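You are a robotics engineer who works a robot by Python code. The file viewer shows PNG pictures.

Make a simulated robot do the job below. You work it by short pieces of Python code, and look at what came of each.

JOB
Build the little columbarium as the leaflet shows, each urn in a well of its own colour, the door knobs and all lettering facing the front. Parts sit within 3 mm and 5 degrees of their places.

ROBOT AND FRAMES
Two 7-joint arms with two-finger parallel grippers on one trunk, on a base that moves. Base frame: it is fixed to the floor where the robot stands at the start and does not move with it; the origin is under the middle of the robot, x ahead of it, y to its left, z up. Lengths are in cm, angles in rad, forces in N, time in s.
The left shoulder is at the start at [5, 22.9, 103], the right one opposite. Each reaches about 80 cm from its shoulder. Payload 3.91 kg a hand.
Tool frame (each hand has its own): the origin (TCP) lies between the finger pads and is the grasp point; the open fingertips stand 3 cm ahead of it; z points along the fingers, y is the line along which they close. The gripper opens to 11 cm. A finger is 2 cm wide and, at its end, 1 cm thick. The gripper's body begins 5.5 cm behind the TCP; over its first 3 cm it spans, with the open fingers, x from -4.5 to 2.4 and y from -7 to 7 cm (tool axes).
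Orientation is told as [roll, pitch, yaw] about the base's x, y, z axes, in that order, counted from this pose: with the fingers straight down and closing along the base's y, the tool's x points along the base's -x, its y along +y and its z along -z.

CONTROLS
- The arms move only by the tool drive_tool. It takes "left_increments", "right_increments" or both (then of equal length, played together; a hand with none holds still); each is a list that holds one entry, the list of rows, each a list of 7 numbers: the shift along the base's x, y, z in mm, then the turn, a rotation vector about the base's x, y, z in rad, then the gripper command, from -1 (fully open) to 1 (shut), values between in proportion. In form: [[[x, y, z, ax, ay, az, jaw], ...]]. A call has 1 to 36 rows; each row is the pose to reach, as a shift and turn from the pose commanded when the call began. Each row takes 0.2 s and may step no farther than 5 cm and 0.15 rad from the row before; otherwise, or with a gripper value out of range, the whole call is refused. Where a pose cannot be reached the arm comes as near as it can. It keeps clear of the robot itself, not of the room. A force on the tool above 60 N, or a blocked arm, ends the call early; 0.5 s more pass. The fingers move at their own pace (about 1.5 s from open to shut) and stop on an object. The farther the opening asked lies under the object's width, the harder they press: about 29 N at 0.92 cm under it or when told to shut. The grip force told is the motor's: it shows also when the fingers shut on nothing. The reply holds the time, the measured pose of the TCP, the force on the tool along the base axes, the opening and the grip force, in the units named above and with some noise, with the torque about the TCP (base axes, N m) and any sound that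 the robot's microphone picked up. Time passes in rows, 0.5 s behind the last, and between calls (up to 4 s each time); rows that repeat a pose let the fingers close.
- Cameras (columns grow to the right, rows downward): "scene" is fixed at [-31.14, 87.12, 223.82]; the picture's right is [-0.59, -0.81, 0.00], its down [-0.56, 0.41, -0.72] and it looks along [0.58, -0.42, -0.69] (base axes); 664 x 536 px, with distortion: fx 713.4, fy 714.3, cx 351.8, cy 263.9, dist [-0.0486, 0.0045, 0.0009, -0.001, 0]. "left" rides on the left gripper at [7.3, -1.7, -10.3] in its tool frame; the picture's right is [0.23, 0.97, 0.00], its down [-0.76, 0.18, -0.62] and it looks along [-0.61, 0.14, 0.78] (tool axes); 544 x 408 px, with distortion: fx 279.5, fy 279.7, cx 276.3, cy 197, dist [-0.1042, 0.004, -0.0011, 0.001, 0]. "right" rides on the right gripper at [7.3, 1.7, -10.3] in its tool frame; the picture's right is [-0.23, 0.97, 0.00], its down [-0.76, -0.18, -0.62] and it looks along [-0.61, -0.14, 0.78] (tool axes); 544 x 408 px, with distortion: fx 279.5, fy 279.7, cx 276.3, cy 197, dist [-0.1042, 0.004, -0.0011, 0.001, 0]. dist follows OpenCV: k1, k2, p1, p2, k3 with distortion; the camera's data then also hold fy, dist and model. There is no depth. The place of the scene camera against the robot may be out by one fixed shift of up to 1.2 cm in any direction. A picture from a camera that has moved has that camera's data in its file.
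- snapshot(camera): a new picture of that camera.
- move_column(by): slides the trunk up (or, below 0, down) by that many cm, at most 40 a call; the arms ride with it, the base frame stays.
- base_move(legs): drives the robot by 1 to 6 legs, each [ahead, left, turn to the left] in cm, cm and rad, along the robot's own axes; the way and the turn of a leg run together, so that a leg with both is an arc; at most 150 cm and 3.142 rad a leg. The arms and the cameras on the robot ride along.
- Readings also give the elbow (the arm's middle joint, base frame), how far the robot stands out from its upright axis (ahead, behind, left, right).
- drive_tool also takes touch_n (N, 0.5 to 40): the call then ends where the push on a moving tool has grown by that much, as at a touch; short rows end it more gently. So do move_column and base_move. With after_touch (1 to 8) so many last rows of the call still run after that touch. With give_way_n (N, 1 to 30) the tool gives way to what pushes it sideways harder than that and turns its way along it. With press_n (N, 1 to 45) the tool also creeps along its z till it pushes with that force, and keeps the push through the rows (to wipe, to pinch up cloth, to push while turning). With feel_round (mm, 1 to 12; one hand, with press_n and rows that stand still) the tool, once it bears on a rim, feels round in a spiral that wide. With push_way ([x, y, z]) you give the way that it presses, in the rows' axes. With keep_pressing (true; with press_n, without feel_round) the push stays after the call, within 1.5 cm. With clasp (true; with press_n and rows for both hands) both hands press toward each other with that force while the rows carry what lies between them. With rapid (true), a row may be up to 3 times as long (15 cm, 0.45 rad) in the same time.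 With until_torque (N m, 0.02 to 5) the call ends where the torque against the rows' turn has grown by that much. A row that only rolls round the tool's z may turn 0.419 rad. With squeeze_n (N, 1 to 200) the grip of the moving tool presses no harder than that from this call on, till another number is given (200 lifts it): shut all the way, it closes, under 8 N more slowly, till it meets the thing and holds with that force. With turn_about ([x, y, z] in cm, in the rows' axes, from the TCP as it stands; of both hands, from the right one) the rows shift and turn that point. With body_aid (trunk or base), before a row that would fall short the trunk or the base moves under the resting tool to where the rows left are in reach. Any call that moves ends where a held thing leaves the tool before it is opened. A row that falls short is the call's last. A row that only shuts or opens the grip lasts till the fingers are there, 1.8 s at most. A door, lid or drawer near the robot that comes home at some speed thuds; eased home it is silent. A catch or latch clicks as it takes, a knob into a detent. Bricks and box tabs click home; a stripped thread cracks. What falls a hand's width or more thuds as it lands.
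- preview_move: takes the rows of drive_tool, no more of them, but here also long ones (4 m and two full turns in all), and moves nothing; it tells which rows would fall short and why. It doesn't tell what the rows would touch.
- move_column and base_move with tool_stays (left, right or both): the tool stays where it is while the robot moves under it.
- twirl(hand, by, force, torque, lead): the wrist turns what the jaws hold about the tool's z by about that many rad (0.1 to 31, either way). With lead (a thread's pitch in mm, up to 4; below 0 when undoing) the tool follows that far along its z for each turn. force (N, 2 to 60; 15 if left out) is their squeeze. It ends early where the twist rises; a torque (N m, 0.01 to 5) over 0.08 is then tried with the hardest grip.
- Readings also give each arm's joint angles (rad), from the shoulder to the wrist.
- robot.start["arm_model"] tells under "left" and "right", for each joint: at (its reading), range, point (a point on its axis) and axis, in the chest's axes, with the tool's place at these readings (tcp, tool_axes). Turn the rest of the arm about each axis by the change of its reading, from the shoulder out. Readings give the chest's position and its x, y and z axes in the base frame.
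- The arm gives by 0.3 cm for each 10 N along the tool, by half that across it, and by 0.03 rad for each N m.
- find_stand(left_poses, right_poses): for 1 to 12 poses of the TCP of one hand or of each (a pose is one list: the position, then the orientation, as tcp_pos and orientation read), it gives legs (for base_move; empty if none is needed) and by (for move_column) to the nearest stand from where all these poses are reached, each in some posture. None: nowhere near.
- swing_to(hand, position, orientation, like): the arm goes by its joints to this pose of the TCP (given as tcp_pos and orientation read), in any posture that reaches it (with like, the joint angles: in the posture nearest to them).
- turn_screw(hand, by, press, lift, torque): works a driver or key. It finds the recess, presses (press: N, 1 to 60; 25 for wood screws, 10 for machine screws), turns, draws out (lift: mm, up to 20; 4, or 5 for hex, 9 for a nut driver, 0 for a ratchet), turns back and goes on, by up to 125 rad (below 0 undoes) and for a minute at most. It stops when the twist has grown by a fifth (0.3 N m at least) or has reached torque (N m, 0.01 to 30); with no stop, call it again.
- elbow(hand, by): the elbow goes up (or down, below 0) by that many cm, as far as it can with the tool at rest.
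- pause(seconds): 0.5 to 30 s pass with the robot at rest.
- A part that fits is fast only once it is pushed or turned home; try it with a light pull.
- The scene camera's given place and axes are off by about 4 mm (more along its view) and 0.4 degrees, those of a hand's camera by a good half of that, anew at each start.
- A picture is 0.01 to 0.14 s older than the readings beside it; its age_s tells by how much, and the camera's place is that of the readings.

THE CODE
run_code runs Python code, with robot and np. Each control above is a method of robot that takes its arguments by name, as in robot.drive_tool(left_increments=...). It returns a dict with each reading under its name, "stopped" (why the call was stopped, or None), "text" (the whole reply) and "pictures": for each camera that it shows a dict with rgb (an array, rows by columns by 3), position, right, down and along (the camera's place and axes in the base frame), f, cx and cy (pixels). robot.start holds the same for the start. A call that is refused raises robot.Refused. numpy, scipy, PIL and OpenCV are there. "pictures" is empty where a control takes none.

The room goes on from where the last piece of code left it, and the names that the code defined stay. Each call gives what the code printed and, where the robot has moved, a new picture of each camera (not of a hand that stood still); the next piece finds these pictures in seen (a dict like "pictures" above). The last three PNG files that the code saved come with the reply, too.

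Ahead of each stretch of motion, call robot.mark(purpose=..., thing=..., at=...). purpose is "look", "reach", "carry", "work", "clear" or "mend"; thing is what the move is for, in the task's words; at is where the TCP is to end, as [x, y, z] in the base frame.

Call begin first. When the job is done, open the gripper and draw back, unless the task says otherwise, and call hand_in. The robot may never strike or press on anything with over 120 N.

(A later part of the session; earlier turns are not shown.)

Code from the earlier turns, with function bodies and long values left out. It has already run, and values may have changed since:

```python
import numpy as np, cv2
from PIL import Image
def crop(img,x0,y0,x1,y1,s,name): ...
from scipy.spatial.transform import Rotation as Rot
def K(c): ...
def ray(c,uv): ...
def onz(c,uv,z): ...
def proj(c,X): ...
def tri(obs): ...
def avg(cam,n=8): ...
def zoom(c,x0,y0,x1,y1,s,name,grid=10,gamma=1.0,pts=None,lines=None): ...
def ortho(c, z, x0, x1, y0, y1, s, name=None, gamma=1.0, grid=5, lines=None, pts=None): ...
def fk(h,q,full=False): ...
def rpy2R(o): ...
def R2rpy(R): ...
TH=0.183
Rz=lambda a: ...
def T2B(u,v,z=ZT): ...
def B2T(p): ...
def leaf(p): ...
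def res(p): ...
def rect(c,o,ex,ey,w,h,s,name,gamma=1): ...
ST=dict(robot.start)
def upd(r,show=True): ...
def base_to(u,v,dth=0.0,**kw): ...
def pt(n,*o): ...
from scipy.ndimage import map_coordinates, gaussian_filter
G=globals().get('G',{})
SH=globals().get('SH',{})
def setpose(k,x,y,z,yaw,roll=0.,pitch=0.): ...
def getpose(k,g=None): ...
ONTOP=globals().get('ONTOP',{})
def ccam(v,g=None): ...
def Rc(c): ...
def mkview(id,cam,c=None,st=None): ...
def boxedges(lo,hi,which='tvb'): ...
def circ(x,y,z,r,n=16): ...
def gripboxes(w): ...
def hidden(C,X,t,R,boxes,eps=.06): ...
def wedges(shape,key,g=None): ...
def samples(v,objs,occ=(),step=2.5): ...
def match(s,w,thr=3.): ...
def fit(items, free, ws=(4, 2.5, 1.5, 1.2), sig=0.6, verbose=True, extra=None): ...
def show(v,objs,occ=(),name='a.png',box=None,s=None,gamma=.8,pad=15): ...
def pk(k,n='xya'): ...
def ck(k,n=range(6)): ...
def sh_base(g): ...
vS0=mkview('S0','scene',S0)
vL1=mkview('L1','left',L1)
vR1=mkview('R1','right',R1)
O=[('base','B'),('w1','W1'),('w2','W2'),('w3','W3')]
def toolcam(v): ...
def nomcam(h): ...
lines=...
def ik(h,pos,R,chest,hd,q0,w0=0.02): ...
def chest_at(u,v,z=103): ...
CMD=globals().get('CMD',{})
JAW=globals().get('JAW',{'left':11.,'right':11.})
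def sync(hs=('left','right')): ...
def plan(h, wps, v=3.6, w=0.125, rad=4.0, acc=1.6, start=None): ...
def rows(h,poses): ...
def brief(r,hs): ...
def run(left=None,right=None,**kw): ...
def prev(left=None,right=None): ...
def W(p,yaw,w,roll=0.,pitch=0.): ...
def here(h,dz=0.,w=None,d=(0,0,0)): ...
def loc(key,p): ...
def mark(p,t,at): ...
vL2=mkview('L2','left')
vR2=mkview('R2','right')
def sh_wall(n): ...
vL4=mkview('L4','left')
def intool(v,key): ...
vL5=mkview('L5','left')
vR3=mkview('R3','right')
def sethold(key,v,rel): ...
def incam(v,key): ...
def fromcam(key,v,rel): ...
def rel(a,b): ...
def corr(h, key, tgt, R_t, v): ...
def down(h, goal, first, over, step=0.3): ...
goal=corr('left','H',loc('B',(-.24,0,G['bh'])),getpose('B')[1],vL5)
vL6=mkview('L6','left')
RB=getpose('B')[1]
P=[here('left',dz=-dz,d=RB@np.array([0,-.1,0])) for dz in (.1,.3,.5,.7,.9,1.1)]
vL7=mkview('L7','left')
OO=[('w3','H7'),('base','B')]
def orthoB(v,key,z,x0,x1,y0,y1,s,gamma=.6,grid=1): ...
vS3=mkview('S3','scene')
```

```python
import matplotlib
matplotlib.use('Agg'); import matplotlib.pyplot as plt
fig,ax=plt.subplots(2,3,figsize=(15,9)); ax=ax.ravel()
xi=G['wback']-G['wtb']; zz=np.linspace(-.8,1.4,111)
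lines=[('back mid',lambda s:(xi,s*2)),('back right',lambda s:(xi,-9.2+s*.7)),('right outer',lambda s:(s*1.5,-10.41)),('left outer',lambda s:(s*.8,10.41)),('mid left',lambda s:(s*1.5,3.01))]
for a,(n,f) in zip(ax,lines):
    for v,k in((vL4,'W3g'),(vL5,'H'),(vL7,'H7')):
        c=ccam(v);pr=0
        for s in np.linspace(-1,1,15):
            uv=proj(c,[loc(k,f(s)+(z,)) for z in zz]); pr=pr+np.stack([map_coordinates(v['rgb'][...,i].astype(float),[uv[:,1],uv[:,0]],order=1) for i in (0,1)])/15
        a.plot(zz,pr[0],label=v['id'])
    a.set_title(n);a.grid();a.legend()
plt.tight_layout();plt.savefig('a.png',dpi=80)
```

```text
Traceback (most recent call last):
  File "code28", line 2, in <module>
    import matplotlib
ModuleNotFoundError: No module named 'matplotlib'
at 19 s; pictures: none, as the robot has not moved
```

```python
xi=G['wback']-G['wtb']; zz=np.arange(-.6,1.21,.1); print('z   ',zz.round(1))
lines=[('back mid',lambda s:(xi,s*2)),('back right',lambda s:(xi,-9.2+s*.7)),('right outer',lambda s:(s*1.5,-10.41)),('left outer',lambda s:(s*.8,10.41)),('mid left',lambda s:(s*1.5,3.01))]
for n,f in lines:
    print(n)
    for v,k in((vL4,'W3g'),(vL5,'H'),(vL7,'H7')):
        c=ccam(v);pr=0
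        for s in np.linspace(-1,1,15):
            uv=proj(c,[loc(k,f(s)+(z,)) for z in zz]); pr=pr+map_coordinates(v['rgb'][...,0].astype(float),[uv[:,1],uv[:,0]],order=1)/15
        print(v['id'],pr.round().astype(int))
Image.fromarray(np.vstack([cv2.resize((255*np.clip(v['rgb'][10:170,100:440]/160.,0,1)**.8).astype(np.uint8),None,fx=4,fy=4,interpolation=cv2.INTER_CUBIC) for v in (vL5,vL7)])).save('a.png')
```

```text
z    [-0.6 -0.5 -0.4 -0.3 -0.2 -0.1 -0.   0.1  0.2  0.3  0.4  0.5  0.6  0.7  0.8  0.9  1.   1.1  1.2]
back mid
L4 [26 24 22 21 22 27 36 46 53 58 60 62 64 66 68 70 72 75 77]
L5 [ 26  21  15  12  16  31  52  71  85  92  95  98 100 103 106 109 111 114 116]
L7 [55 54 53 51 49 46 44 43 45 51 57 64 69 75 80 84 87 89 92]
back right
L4 [23 20 18 17 18 22 31 40 47 51 53 55 57 60 62 65 68 70 72]
L5 [ 32  26  18  12  15  29  48  66  75  80  83  85  88  90  93  95  98  99 101]
L7 [63 62 60 58 55 52 48 45 45 50 56 61 65 69 73 76 78 80 82]
right outer
L4 [27 26 24 22 22 26 34 43 50 53 55 56 59 61 63 65 67 68 70]
L5 [  5   5   4   5  13  30  51  69  78  82  84  86  89  92  95  97  99 101 103]
L7 [62 61 60 60 58 56 54 52 51 53 57 61 64 67 70 72 75 77 79]
left outer
L4 [21 19 17 15 18 27 39 49 55 61 67 72 75 76 77 79 80 82 83]
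L5 [ 24  22  18  16  28  55  85 104 111 112 112 112 111 111 111 112 113 113 114]
L7 [ 55  54  53  52  50  49  47  47  52  57  62  68  74  82  90  98 105 110 113]
mid left
L4 [18 20 24 30 39 48 56 64 68 71 73 74 75 75 76 77 78 79 81]
L5 [ 29  34  43  55  69  85  99 111 120 126 130 131 132 132 132 133 135 136 138]
L7 [ 42  44  47  51  57  64  71  76  80  83  85  88  91  94  96  99 101 104 106]
at 19 s; pictures: a.png
```

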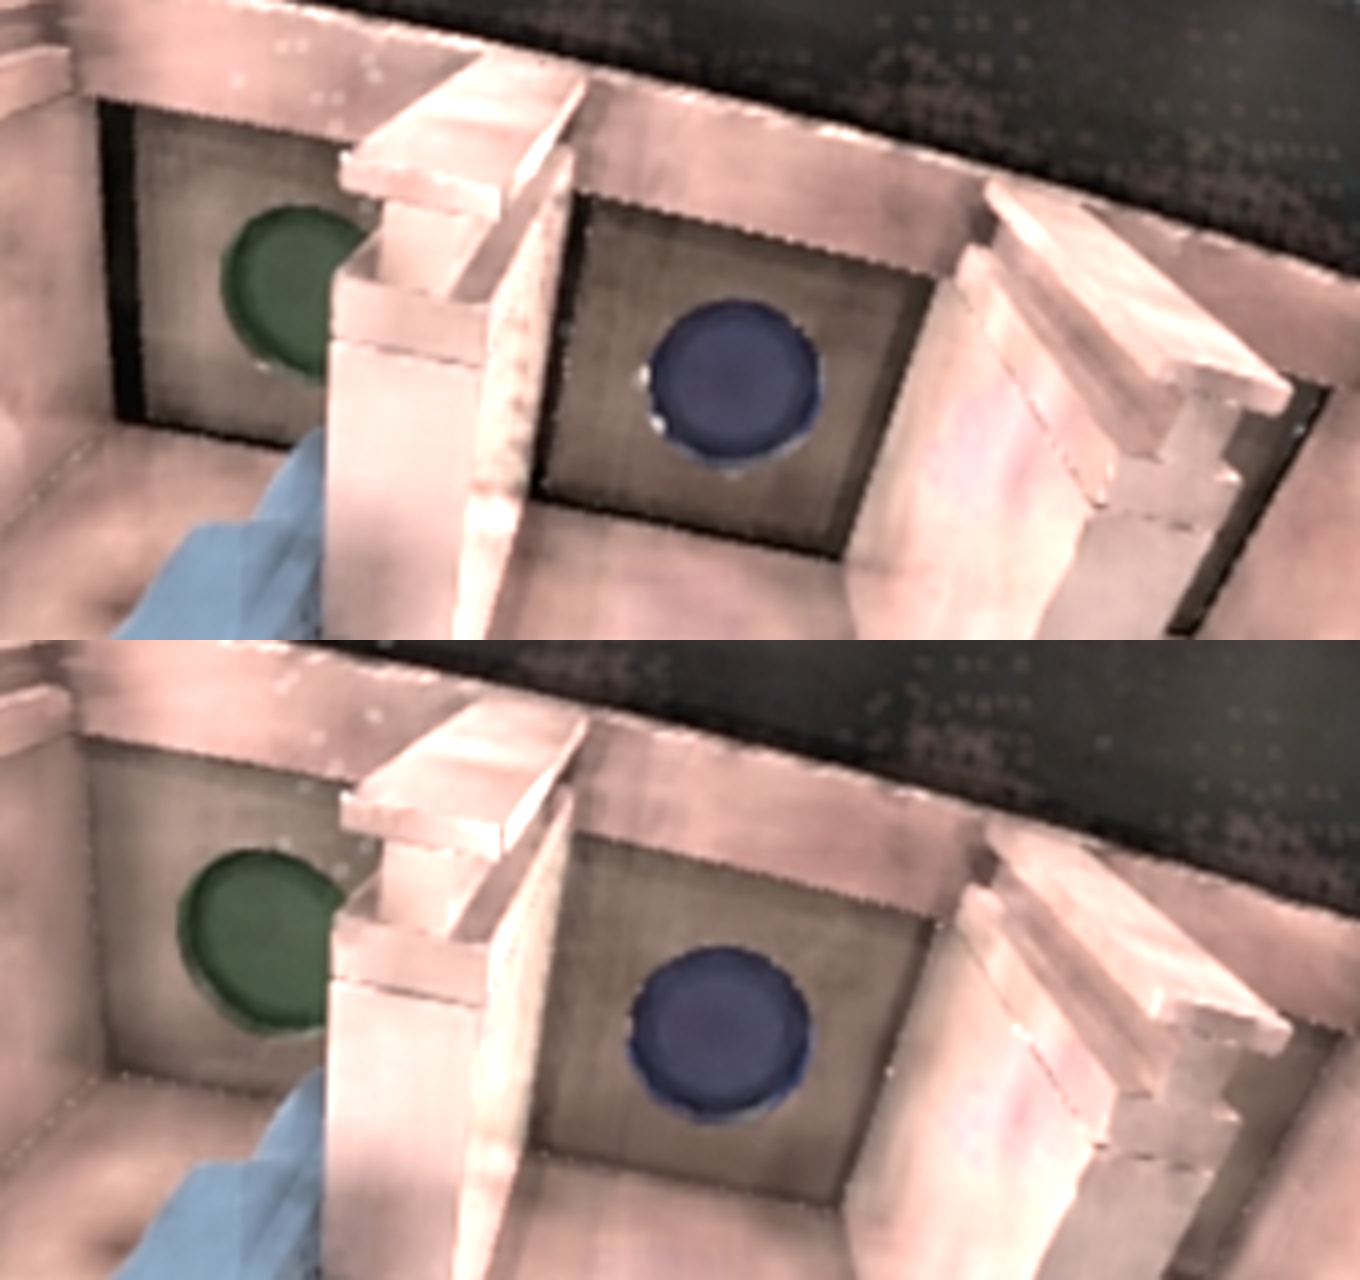

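```python
t,R=getpose('B')
for v in (vL1,vR1,vL2,vR2,vL5,vL7,vS0): print(v['id'],(ccam(v)['position']-t)@R)
Image.fromarray(np.hstack([orthoB(v,'B',2.87,-10,8.5,9,17,42,gamma=.6) for v in (vL1,vR1,vL7,vS0)])).save('a.png')
Image.fromarray(np.hstack([orthoB(v,'B',2.87,-10,8.5,-17,-9,42,gamma=.6) for v in (vL1,vR1,vR2,vS0)])).save('b.png')
```

```text
L1 [-13.325  17.157  41.045]
R1 [-25.554 -11.326  39.948]
L2 [ 3.314 14.39  41.088]
R2 [-15.901  -9.906  40.003]
L5 [-6.969 -2.139 22.427]
L7 [-6.806 -1.68  21.312]
S0 [-70.853 105.239 142.328]
at 19 s; pictures: a.png, b.png
```

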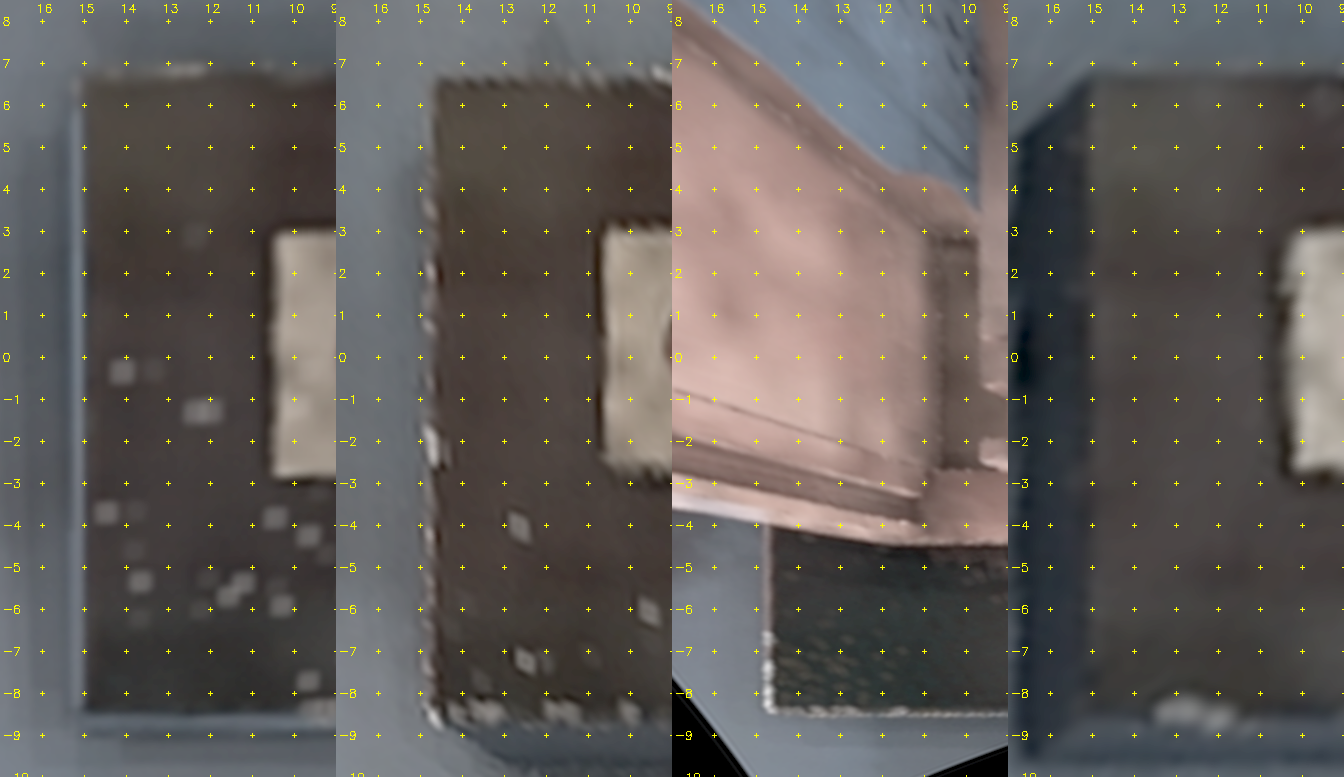

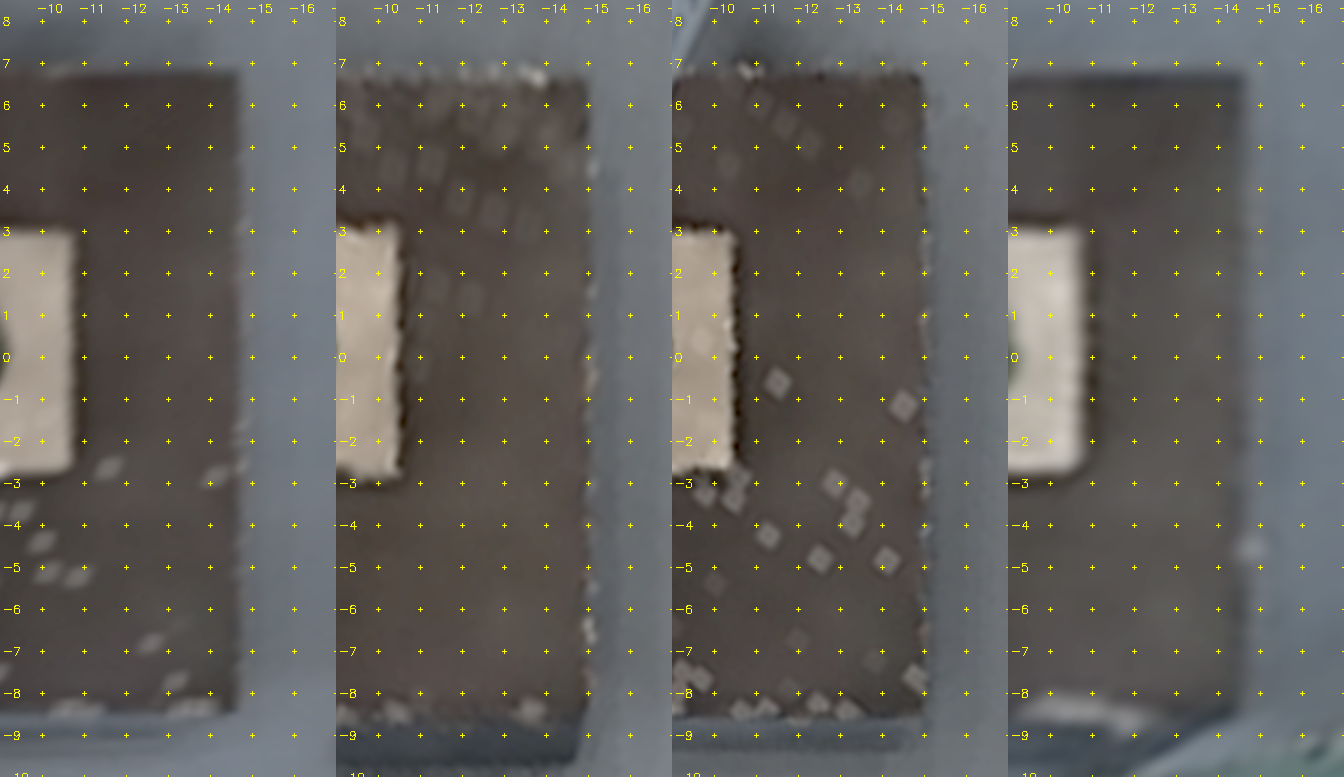

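```python
ZB=G['zt']+2.85   # top of the plate
c=here('left',w=10.6)
ug=T2B(47.3,41.4,100)
st=c.copy()
P=plan('left',[here('left',dz=9,w=10.6),W(T2B(25,28,103),.3,7),W(ug,.25,5)],start=st,rad=[3,10])
P=np.r_[[c],P]
prev(left=P)
mark('reach','green urn',ug)
r=run(left=P)
vL8=mkview('L8','left'); vS4=mkview('S4','scene')
zoom(vR3,230,50,330,140,9,'a.png',gamma=.8);zoom(vL8,230,50,330,140,9,'b.png',gamma=.8)
```

```text
20 rows: every row is in reach
t=23.2 left tcp=[96.83, 56.3, 100.8] o=[-0.025, -0.005, 0.24] F=[-5.4, -2.8, 12.6] T=[-0.5, -0.09, -0.2] w=5.03 gf=1.4 q=[2.009, 0.831, -1.829, 0.866, -1.37, 1.801, -2.796] elb=[67.77, 57.72, 112.3] chest=[38.34, 15.56, 103.24]
   meas-cmd [-0.246 -0.316  0.8   -0.023 -0.011 -0.01 ]
   >> left joints allow a turn about the tool's z of: [0.175, -5.76]
at 23 s; pictures: scene, left, a.png, b.png
```

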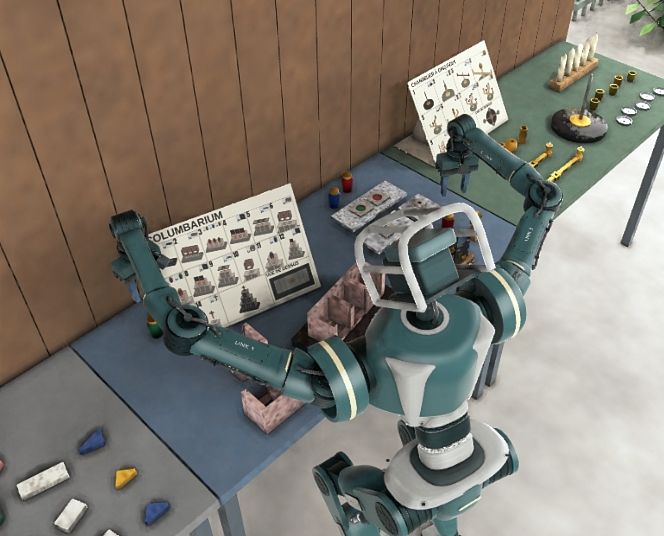

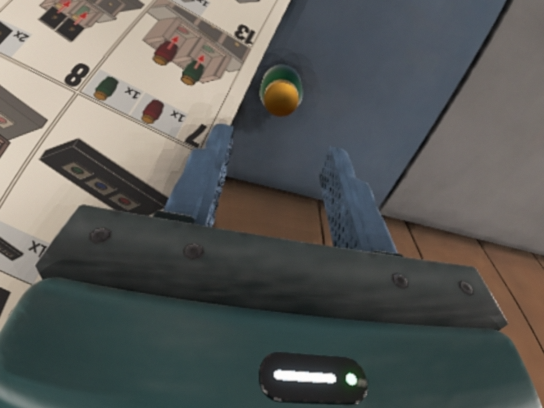

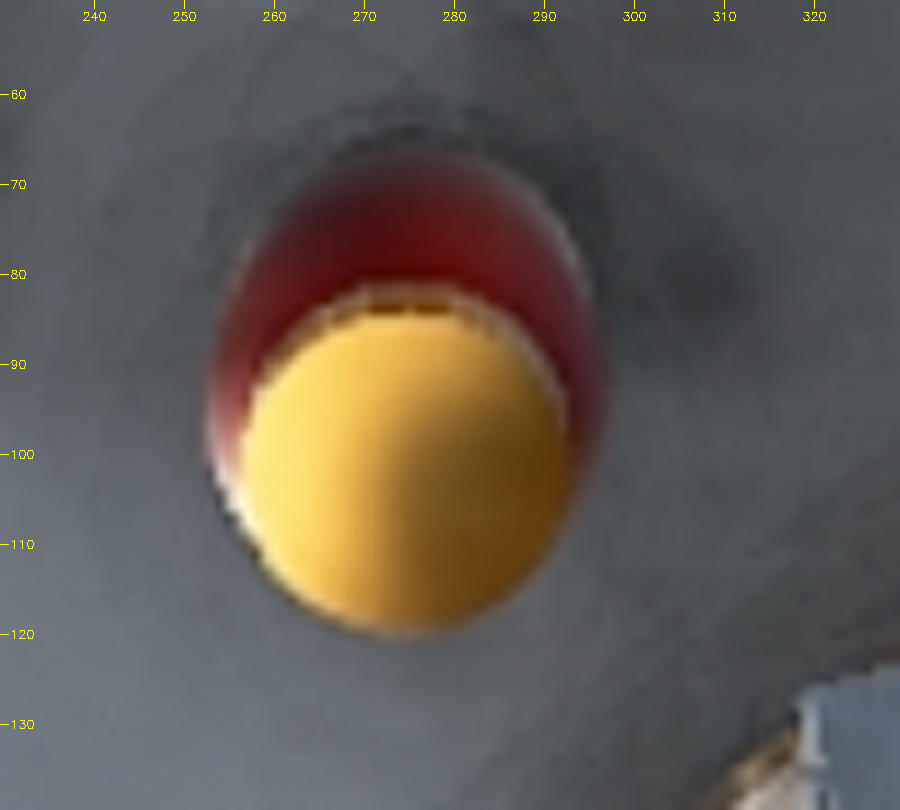

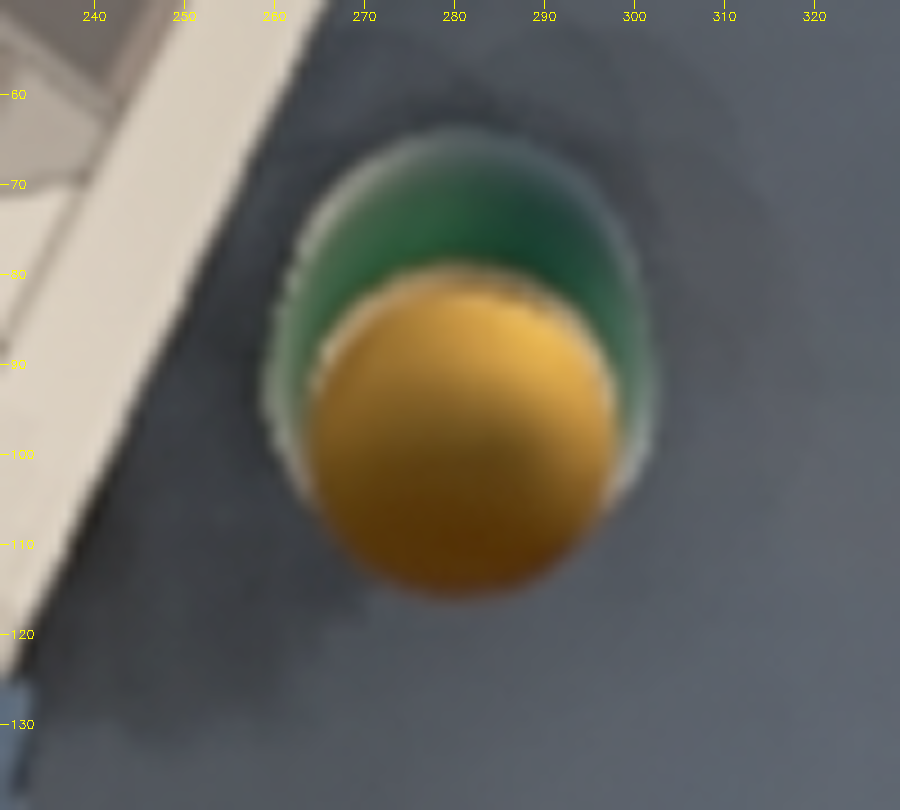

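```python
zoom(vS4,100,160,400,400,4.2,'a.png',gamma=.8,grid=20)
zoom(vS3,100,160,400,400,4.2,'b.png',gamma=.8,grid=20)
zoom(vL8,0,0,544,300,2.5,'c.png',gamma=.8,grid=20)
```

```text
at 23 s; pictures: a.png, b.png, c.png
```

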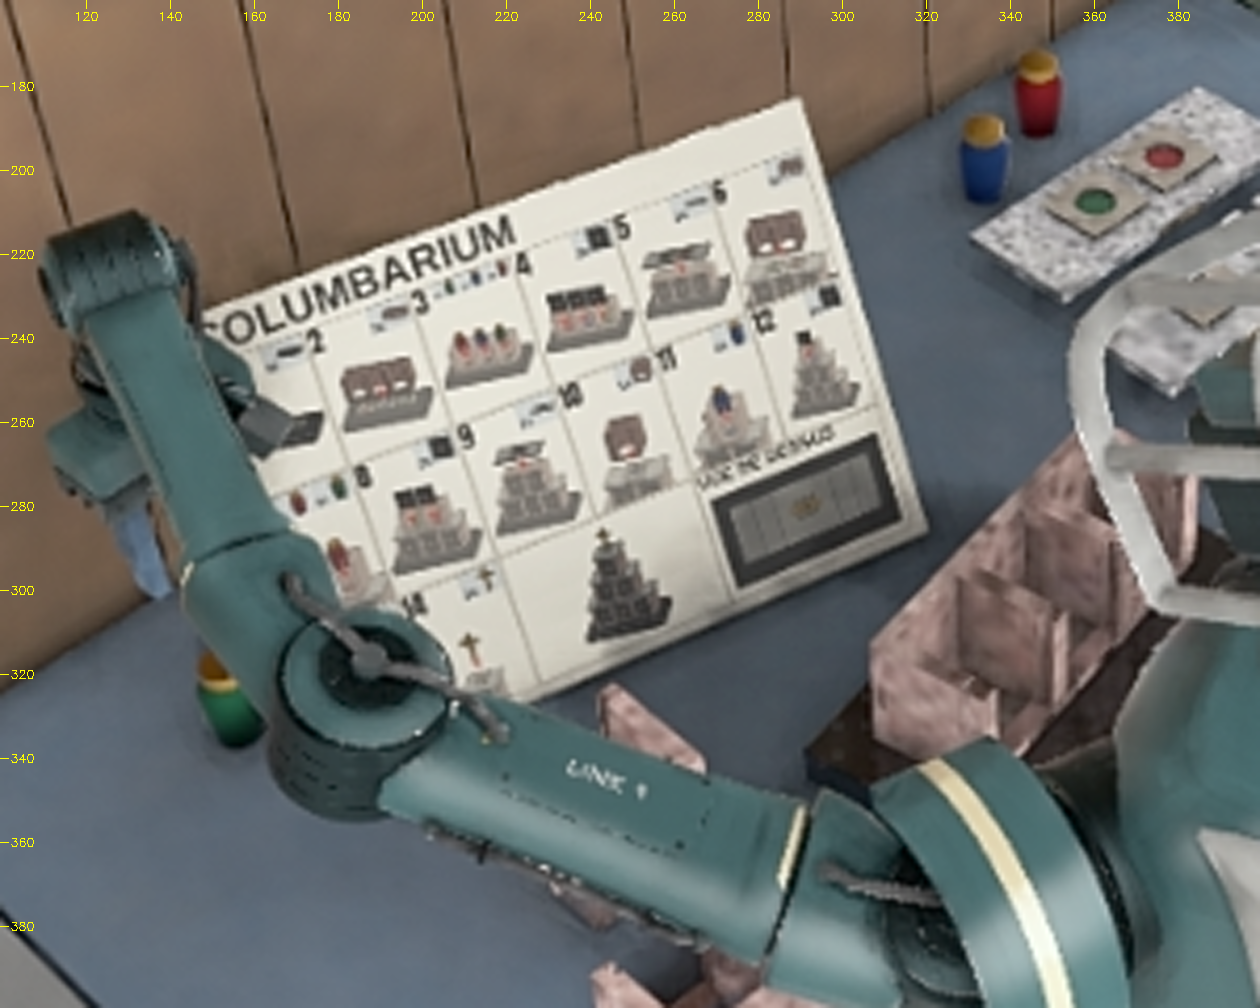

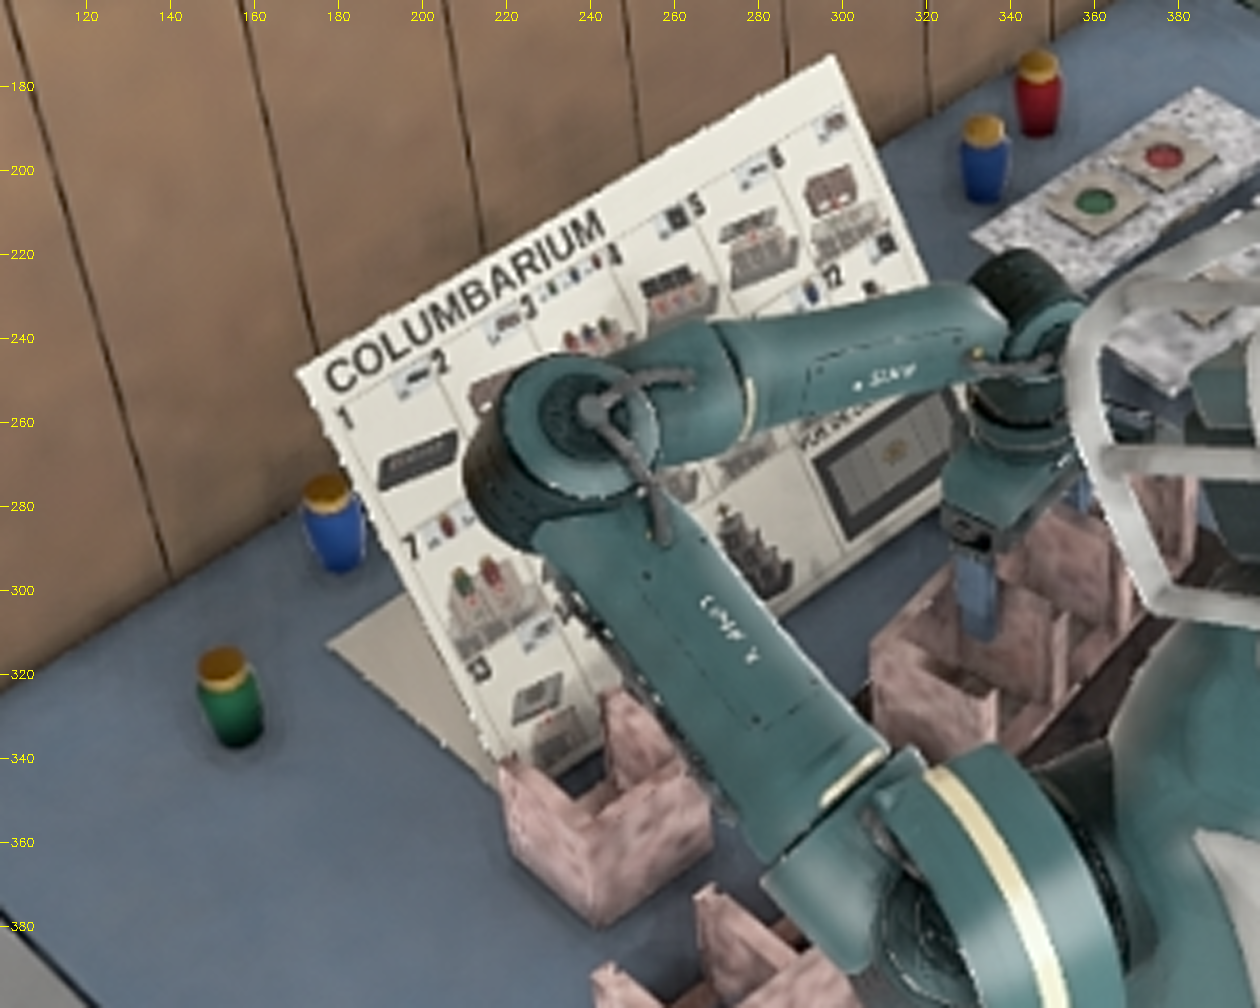

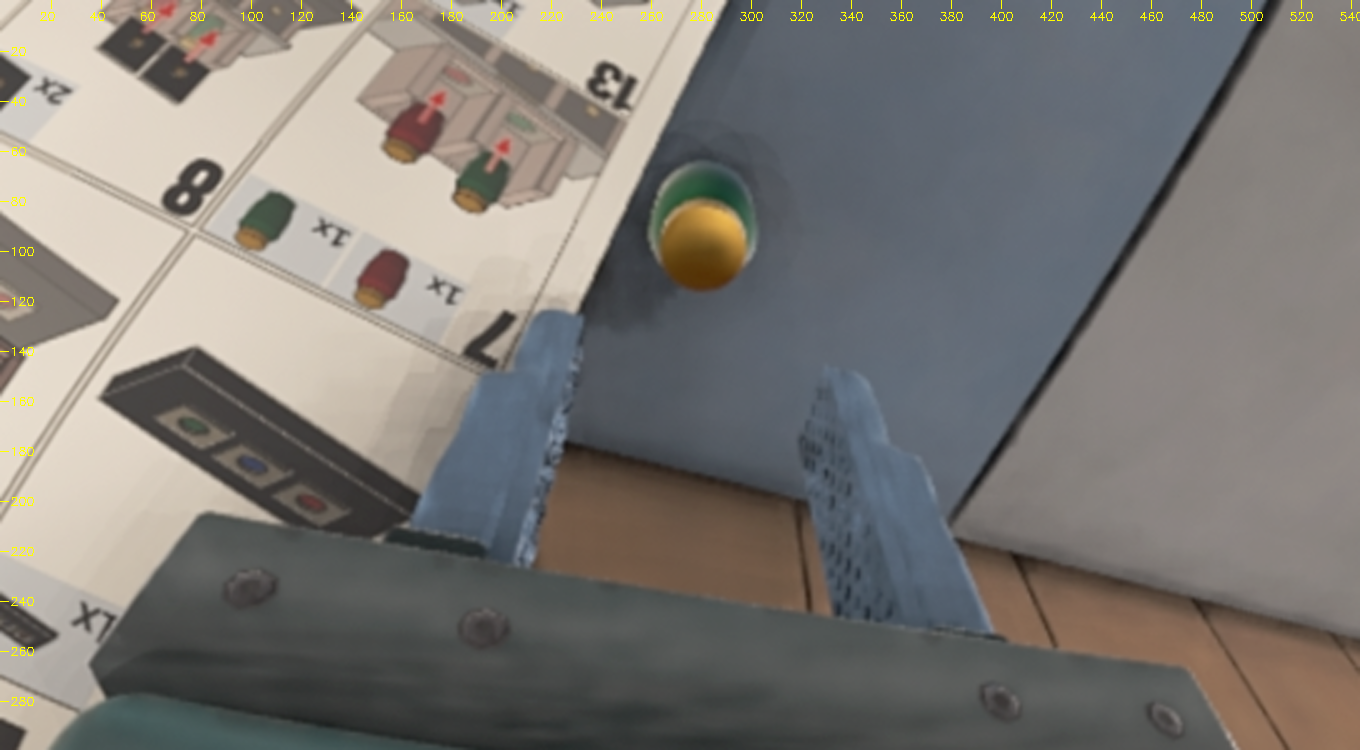

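```python
G.update(lw=42.,lh=30.2,lt=1.05,lback=19.3,lz=.1)
def sh_leaf(g):
    w=g['lw']/2; a=g['lh']*np.cos(g['lt']); h=g['lh']*np.sin(g['lt'])+g['lz']; z=g['lz']
    E=[((0,-w,z),(0,w,z)),((a,-w,h),(a,w,h)),((0,w,z),(a,w,h)),((0,-w,z),(a,-w,h))]
    B=[((a*(i+1)/12+.4,-w,h*i/12),(g['lback']-(g['lback']-a-.5)*(i+1)/12,w,h*(i+1)/12)) for i in range(11)]
    return E,B
SH['leaf']=sh_leaf; ONTOP['LF0']=ONTOP['LF1']=ONTOP['B']
o=T2B(30.3,12.3); setpose('LF0',o[0],o[1],0,TH)
fit([(vS0,[('leaf','LF0')],O),(vL1,[('leaf','LF0')],O),(vL2,[('leaf','LF0')],O),(vR1,[('leaf','LF0')],O),(vR2,[('leaf','LF0')],O)],pk('LF0')+['lw','lh','lt','lz'],ws=(5,3,2,1.5))
cS=ccam(vS4)
br=onz(cS,(320.5,285.8),G['zt']+G['lz']); bl=onz(cS,(222,326.5),G['zt']+G['lz']); d=(bl-br)/np.linalg.norm(bl-br); o=br+d*G['lw']/2
setpose('LF1',o[0],o[1],0,np.arctan2(-d[0],d[1]))
vS4['mask']=[[(100,200),(150,205),(180,260),(215,320),(300,345),(300,400),(100,400)]]
fit([(vS4,[('leaf','LF1')],O),(vL8,[('leaf','LF1')],O)],pk('LF1'),ws=(8,5,3,2))
for k in('LF0','LF1'):
    print(k,B2T(getpose(k)[0]),G[k+'.a']-TH,'centre',B2T(loc(k,(11,0,0))),'back left',B2T(loc(k,(G['lback'],21,0))),'back right',B2T(loc(k,(G['lback'],-21,0))),'top left',B2T(loc(k,(G['lh']*np.cos(G['lt']),21,G['lh']*np.sin(G['lt'])))))
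show(vS4,[('leaf','LF1')],name='a.png');show(vL8,[('leaf','LF1')],name='b.png',box=(0,0,544,300),s=2);show(vS0,[('leaf','LF0')],name='c.png')
```

```text
LF0.x=85.517(0.034) LF0.y=24.531(0.029) LF0.a=0.184(0.001) lw=42.226(0.056) lh=30.123(0.077) lt=1.048(0.006) lz=0.373(0.065)
S0/LF0 n=184 med=0.13 | L1/LF0 n=66 med=0.09 | L2/LF0 n=136 med=0.17 | R2/LF0 n=57 med=0.14
LF1.x=87.943(0.052) LF1.y=32.641(0.024) LF1.a=-0.068(0.004)
S4/LF1 n=134 med=0.28 | L8/LF1 n=68 med=0.10
LF0 [30.095 11.953 82.076] 0.001292298311336454 centre [41.095 11.968 82.076] back left [49.368 32.978 82.076] back right [49.422 -9.022 82.076] top left [ 45.119  32.973 108.169]
LF1 [33.956 19.487 82.076] -0.25087536423065243 centre [44.612 16.756 82.076] back left [57.865 35.038 82.076] back right [47.438 -5.647 82.076] top left [ 53.749  36.093 108.169]
at 23 s; pictures: a.png, b.png, c.png
```

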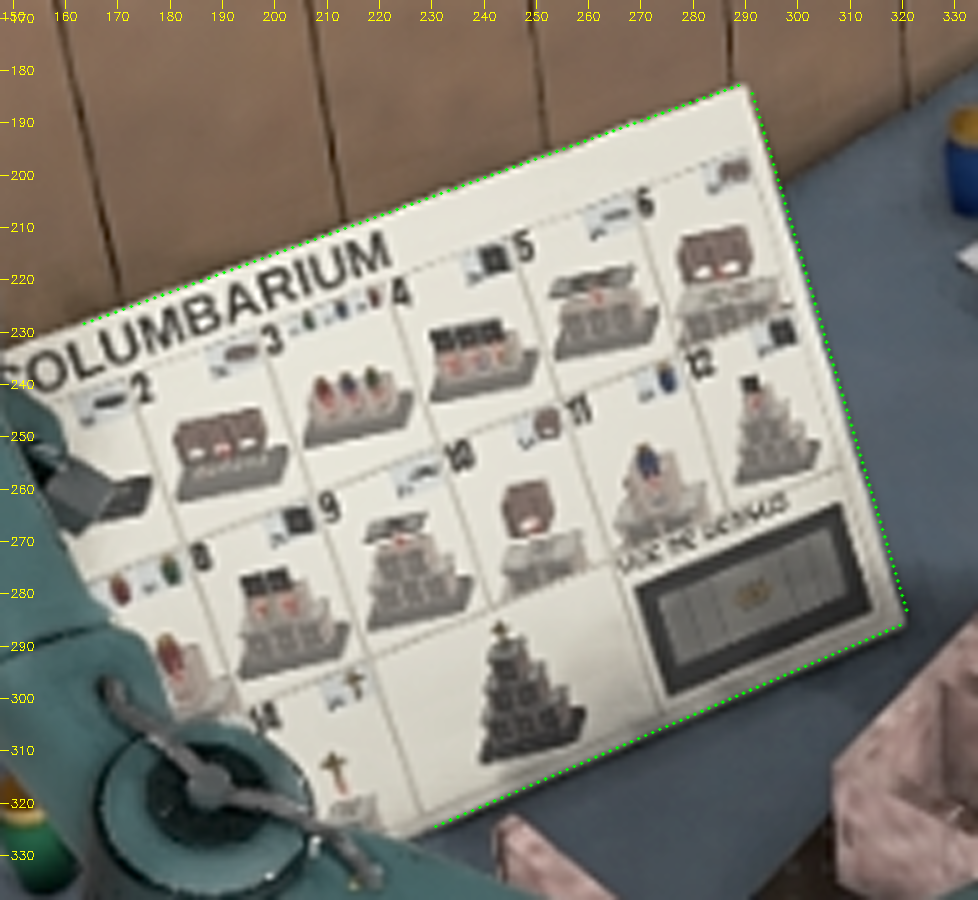

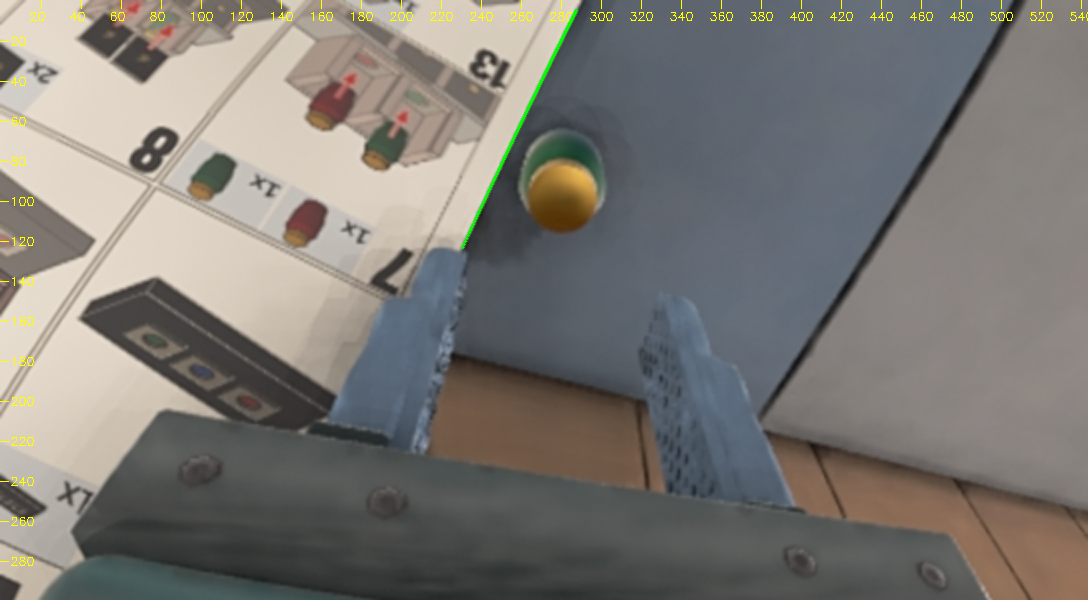

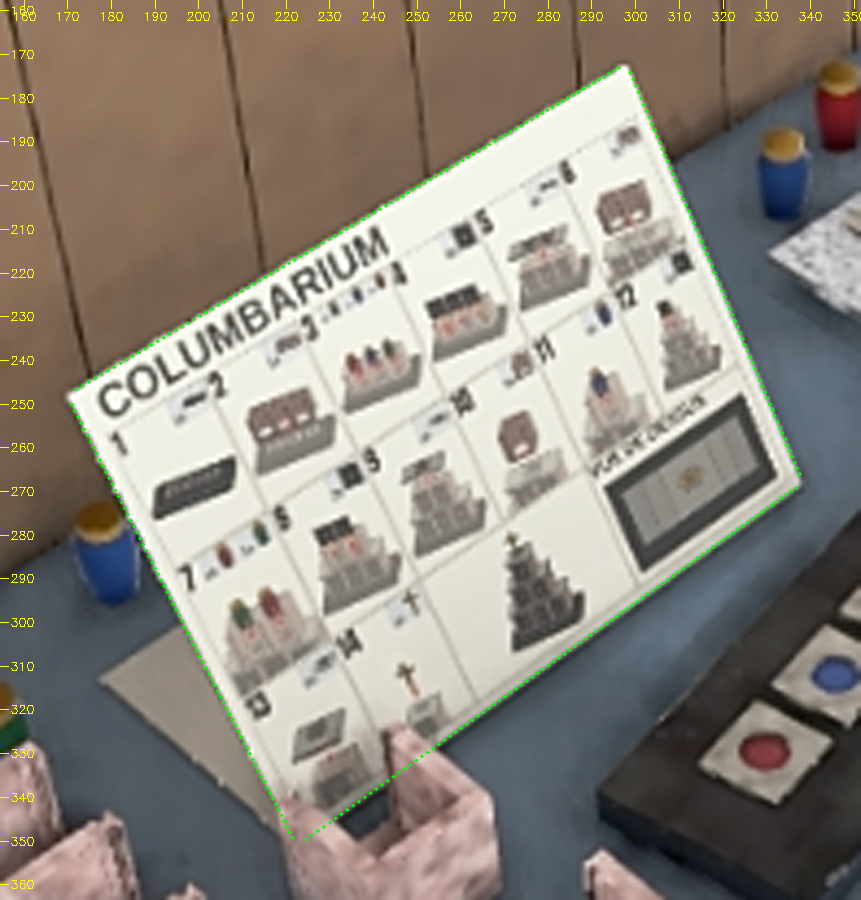

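```python
src3=r'''
def surf(lo,hi,d=.8):
    g=[np.linspace(a,b,max(2,int(np.ceil((b-a)/d))+1)) for a,b in zip(lo,hi)]
    P=np.stack(np.meshgrid(*g,indexing='ij'),-1).reshape(-1,3); m=(np.isclose(P,lo)|np.isclose(P,hi)).any(1); return P[m]
BODY=np.r_[surf((-4.5,-7.2,-8.5),(2.4,7.2,-5.5)),surf((-4.8,-7.2,-11),(3.2,7.2,-8.5)),surf((-4.5,-4.5,-15),(4.5,4.5,-11),1.2)]
def campts(h):
    s=-1.7 if h=='left' else 1.7; return np.r_[surf((6,s-2.6,-14),(11.3,s+2.6,-8.8)),surf((3,s-1.2,-15),(8,s+1.2,-12))]
CAMP={h:campts(h) for h in('left','right')}
def fingpts(w):
    return np.concatenate([surf((-1,min(s*w/2,s*(w/2+t)),z0),(1,max(s*w/2,s*(w/2+t)),z1),.5) for s in(1,-1) for z0,z1,t in((0,3,.97),(-4.2,0,1.47),(-5.5,-4.2,2.))])
OBS=globals().get('OBS',{})
def obs_shape(sh,key):
    t,R=getpose(key); return [(t,R,np.array(lo,float),np.array(hi,float)) for lo,hi in SH[sh](G)[1]]
def obs_leaf(key):
    t,R=getpose(key); w=G['lw']/2; Rb=R@Rot.from_rotvec([0,-G['lt'],0]).as_matrix()
    return [(t+np.array([0,0,G['lz']]),Rb,np.array([0,-w,-.5]),np.array([G['lh'],w,0])),(t,R,np.array([0,-w,0]),np.array([G['lback'],w,.5]))]
def obs_box(u,v,du,dv,h,z0=None): return [(T2B(u,v,G['zt'] if z0 is None else z0),Rz(TH),np.array([-du,-dv,0]),np.array([du,dv,h]))]
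def dist(P,bs):
    d=np.full(len(P),1e3)
    for t,R,lo,hi in bs:
        q=(P-t)@R; e=np.maximum(lo-q,q-hi); d=np.minimum(d,np.linalg.norm(np.maximum(e,0),axis=1)+np.minimum(e.max(1),0))
    return d
def check(h,P,held=None,lim=2.5,chest=None,hd=None,q=None,skip=(),start=None,arm=True,other=True):
    chest=np.array(ST['chest position']) if chest is None else chest; hd=ST['robot x, y, heading'][2] if hd is None else hd
    q=np.array(ST[h+'_joint angles']) if q is None else q; P=np.r_[[np.r_[CMD[h],JAW[h]] if start is None else start],P]; out={}; worst=0; Q=[]
    ob=dict(OBS); oh='left' if h=='right' else 'right'
    if other:
        c=CMD[oh]; Ro=rpy2R(c[3:6]); ob['otherhand']=[(c[:3],Ro,np.array(lo),np.array(hi)) for lo,hi in(((-5,-7.2,-23),(4.5,7.2,-5.5)),((-1,-7,-6),(1,7,3)),((3,-4.3,-15),(11.3,4.3,-8.8)))]
    for i in range(len(P)-1):
        for f in (.34,.67,1):
            p=P[i]+(P[i+1]-P[i])*f; R=rpy2R(p[3:6])
            parts={'finger':(fingpts(p[6])@R.T+p[:3],0),'body':(BODY@R.T+p[:3],0),'camera':(CAMP[h]@R.T+p[:3],0)}
            if held is not None: parts['held']=(held@R.T+p[:3],0)
            if f==1 and arm:
                q,e,J=ik(h,p[:3],R,chest,hd,q); worst=max(worst,e); Q.append(q)
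                parts['forearm']=(np.linspace(J[3],J[5],12),4.6); parts['upperarm']=(np.linspace(J[1],J[3],8),6.5)
            for pn,(X,r) in parts.items():
                for on,bs in ob.items():
                    if on in skip: continue
                    d=dist(X,bs).min()-r
                    if d<lim and d<out.get((pn,on),(9e9,))[0]: out[(pn,on)]=(round(float(d),2),i)
    print(h,len(P)-1,'rows; near:',out,'ik err',round(worst,2),'q end',q if arm else '')
    return q
'''
exec(src3)
OBS.update(table=obs_box(30,0,30.7,170,3,G['zt']-3),wall=obs_box(67.5,0,5,200,150,60),leaf=obs_leaf('LF1'),base=obs_shape('base','B'),w3=obs_shape('w3','H7'),w2=obs_shape('w2','W2'),w1=obs_shape('w1','W1'),
  green=obs_box(47.3,41.4,1.8,1.8,6.3),blueL=obs_box(57.5,27,1.8,1.8,6.3),blueR=obs_box(51.2,-28.7,1.8,1.8,6.3),redF=obs_box(53.9,-37.2,1.8,1.8,6.3),redN=obs_box(18,-43.7,1.8,1.8,6.3),
  rack=obs_box(11.5,-30,6,8.5,9.5),cross=obs_box(10.9,-47.8,2.5,2.5,10),slab1=obs_box(42,-35.5,5.5,13,2.5),slab2=obs_box(31,-30,5.5,9.5,2.5),roof=obs_box(31,-45.5,5.5,5.5,4))
def edgept(key,z):
    s=(z-G['zt']-G['lz'])/np.sin(G['lt']); return loc(key,(s*np.cos(G['lt'])+.2,G['lw']/2,z-G['zt']-.1))
e1=edgept('LF1',95.2); e0=edgept('LF0',95.2); print(B2T(e1),B2T(e0))
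pit=-.55; yw=.15; Rp=rpy2R([0,pit,yw]); R1_=getpose('LF1')[1]
tcp_at=lambda e,gap,R: e+R[:,1]*(1.5+gap)+Rp[:,2]*.9
pre=tcp_at(e1,1.2,R1_)
n=R1_@np.array([-.866,0,.5])
a=here('left',d=n*4.5)
P=plan('left',[a,W(pre+np.array([-3,2.5,3.5]),yw,0,pitch=pit*.9),W(pre,yw,0,pitch=pit)],rad=[2,2],v=2.5,w=.1)
check('left',P); prev(left=P)
for p in P: print(B2T(p[:3]),p[3:], round(dist(np.r_[fingpts(p[6]),BODY]@rpy2R(p[3:6]).T+p[:3],OBS['leaf']).min(),2))
```

```text
[46.516 38.064 95.1  ] [37.623 33.076 95.1  ]
left 10 rows; near: {('finger', 'leaf'): (0.16, 0), ('body', 'leaf'): (-0.15, 0)} ik err 0.0 q end [ 1.97   1.202 -1.862  1.561 -1.742  1.197 -2.517]
10 rows: every row is in reach
[ 46.683  41.558 100.368] [0.   0.   0.25 5.  ] 0.12
[ 44.927  42.014 101.403] [ 0.    -0.002  0.25   4.983] 1.9
[ 44.013  42.543 101.358] [ 0.    -0.086  0.233  4.127] 2.95
[ 44.123  42.835 100.651] [ 0.    -0.179  0.214  3.195] 3.05
[44.421 43.079 99.832] [ 0.    -0.271  0.195  2.263] 3.26
[44.759 43.277 98.965] [ 0.    -0.363  0.177  1.338] 3.66
[45.279 43.228 97.861] [ 0.    -0.456  0.159  0.455] 3.8
[46.312 42.282 96.218] [ 0.   -0.52  0.15  0.  ] 2.58
[47.306 41.085 94.824] [ 0.    -0.542  0.15   0.   ] 0.93
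[47.656 40.664 94.333] [ 0.   -0.55  0.15  0.  ] 0.35
at 23 s; pictures: scene
```

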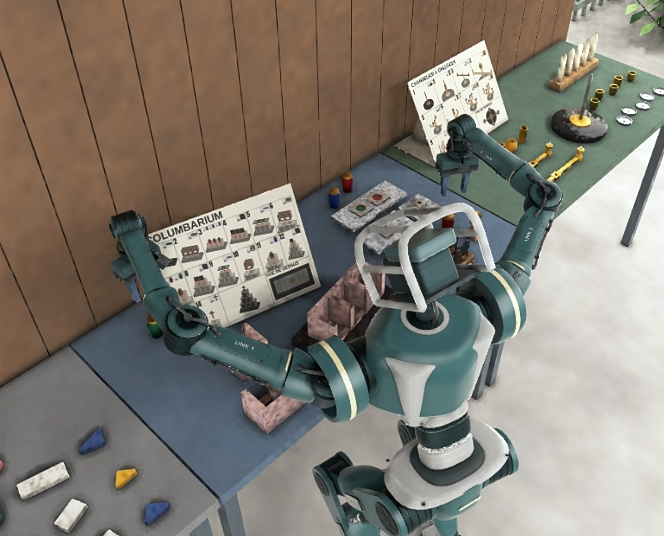

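```python
pit=-.62; yw=-.12; Rp=rpy2R([0,pit,yw])
pre=tcp_at(e1,1.2,R1_)
P=plan('left',[a,W(pre+np.array([-3,2.5,3.5]),yw+.03,0,pitch=pit*.9),W(pre,yw,0,pitch=pit)],rad=[2,2],v=2.5,w=.1)
check('left',P); prev(left=P)
print([round(dist(BODY@rpy2R(p[3:6]).T+p[:3],OBS['leaf']).min(),2) for p in P],[round(dist(fingpts(p[6])@rpy2R(p[3:6]).T+p[:3],OBS['leaf']).min(),2) for p in P])
mark('mend','leaflet',pre)
r=run(left=P)
vL9=mkview('L9','left'); vS5=mkview('S5','scene')
show(vL9,[('leaf','LF1')],name='a.png',box=(0,0,544,300),s=2);show(vS5,[('leaf','LF1')],name='b.png',pad=40)
```

```text
left 11 rows; near: {('finger', 'leaf'): (0.17, 0), ('body', 'leaf'): (-0.15, 0)} ik err 0.0 q end [ 1.943  1.271 -1.833  1.564 -1.627  1.066 -2.859]
11 rows: every row is in reach
[np.float64(0.16), np.float64(2.41), np.float64(3.93), np.float64(4.54), np.float64(4.95), np.float64(5.34), np.float64(5.64), np.float64(5.68), np.float64(4.55), np.float64(2.84), np.float64(2.22)] [np.float64(0.36), np.float64(2.07), np.float64(2.95), np.float64(3.01), np.float64(3.0), np.float64(3.12), np.float64(3.28), np.float64(3.4), np.float64(2.72), np.float64(1.52), np.float64(1.19)]
t=26.4 left tcp=[97.82, 55.73, 94.28] o=[0.003, -0.619, -0.121] F=[-0.4, 0.9, 0.7] T=[0.01, 0.0, -0.03] w=0.01 gf=22.6 q=[1.986, 1.264, -1.876, 1.564, -1.616, 1.065, -2.855] elb=[58.4, 66.1, 106.49] chest=[38.61, 15.62, 102.92]
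   meas-cmd [ 0.205 -0.094 -0.088  0.003  0.001  0.001]
   >> left joints allow a turn about the tool's z of: [0.0, -5.76]
at 26 s; pictures: scene, left, a.png, b.png
```

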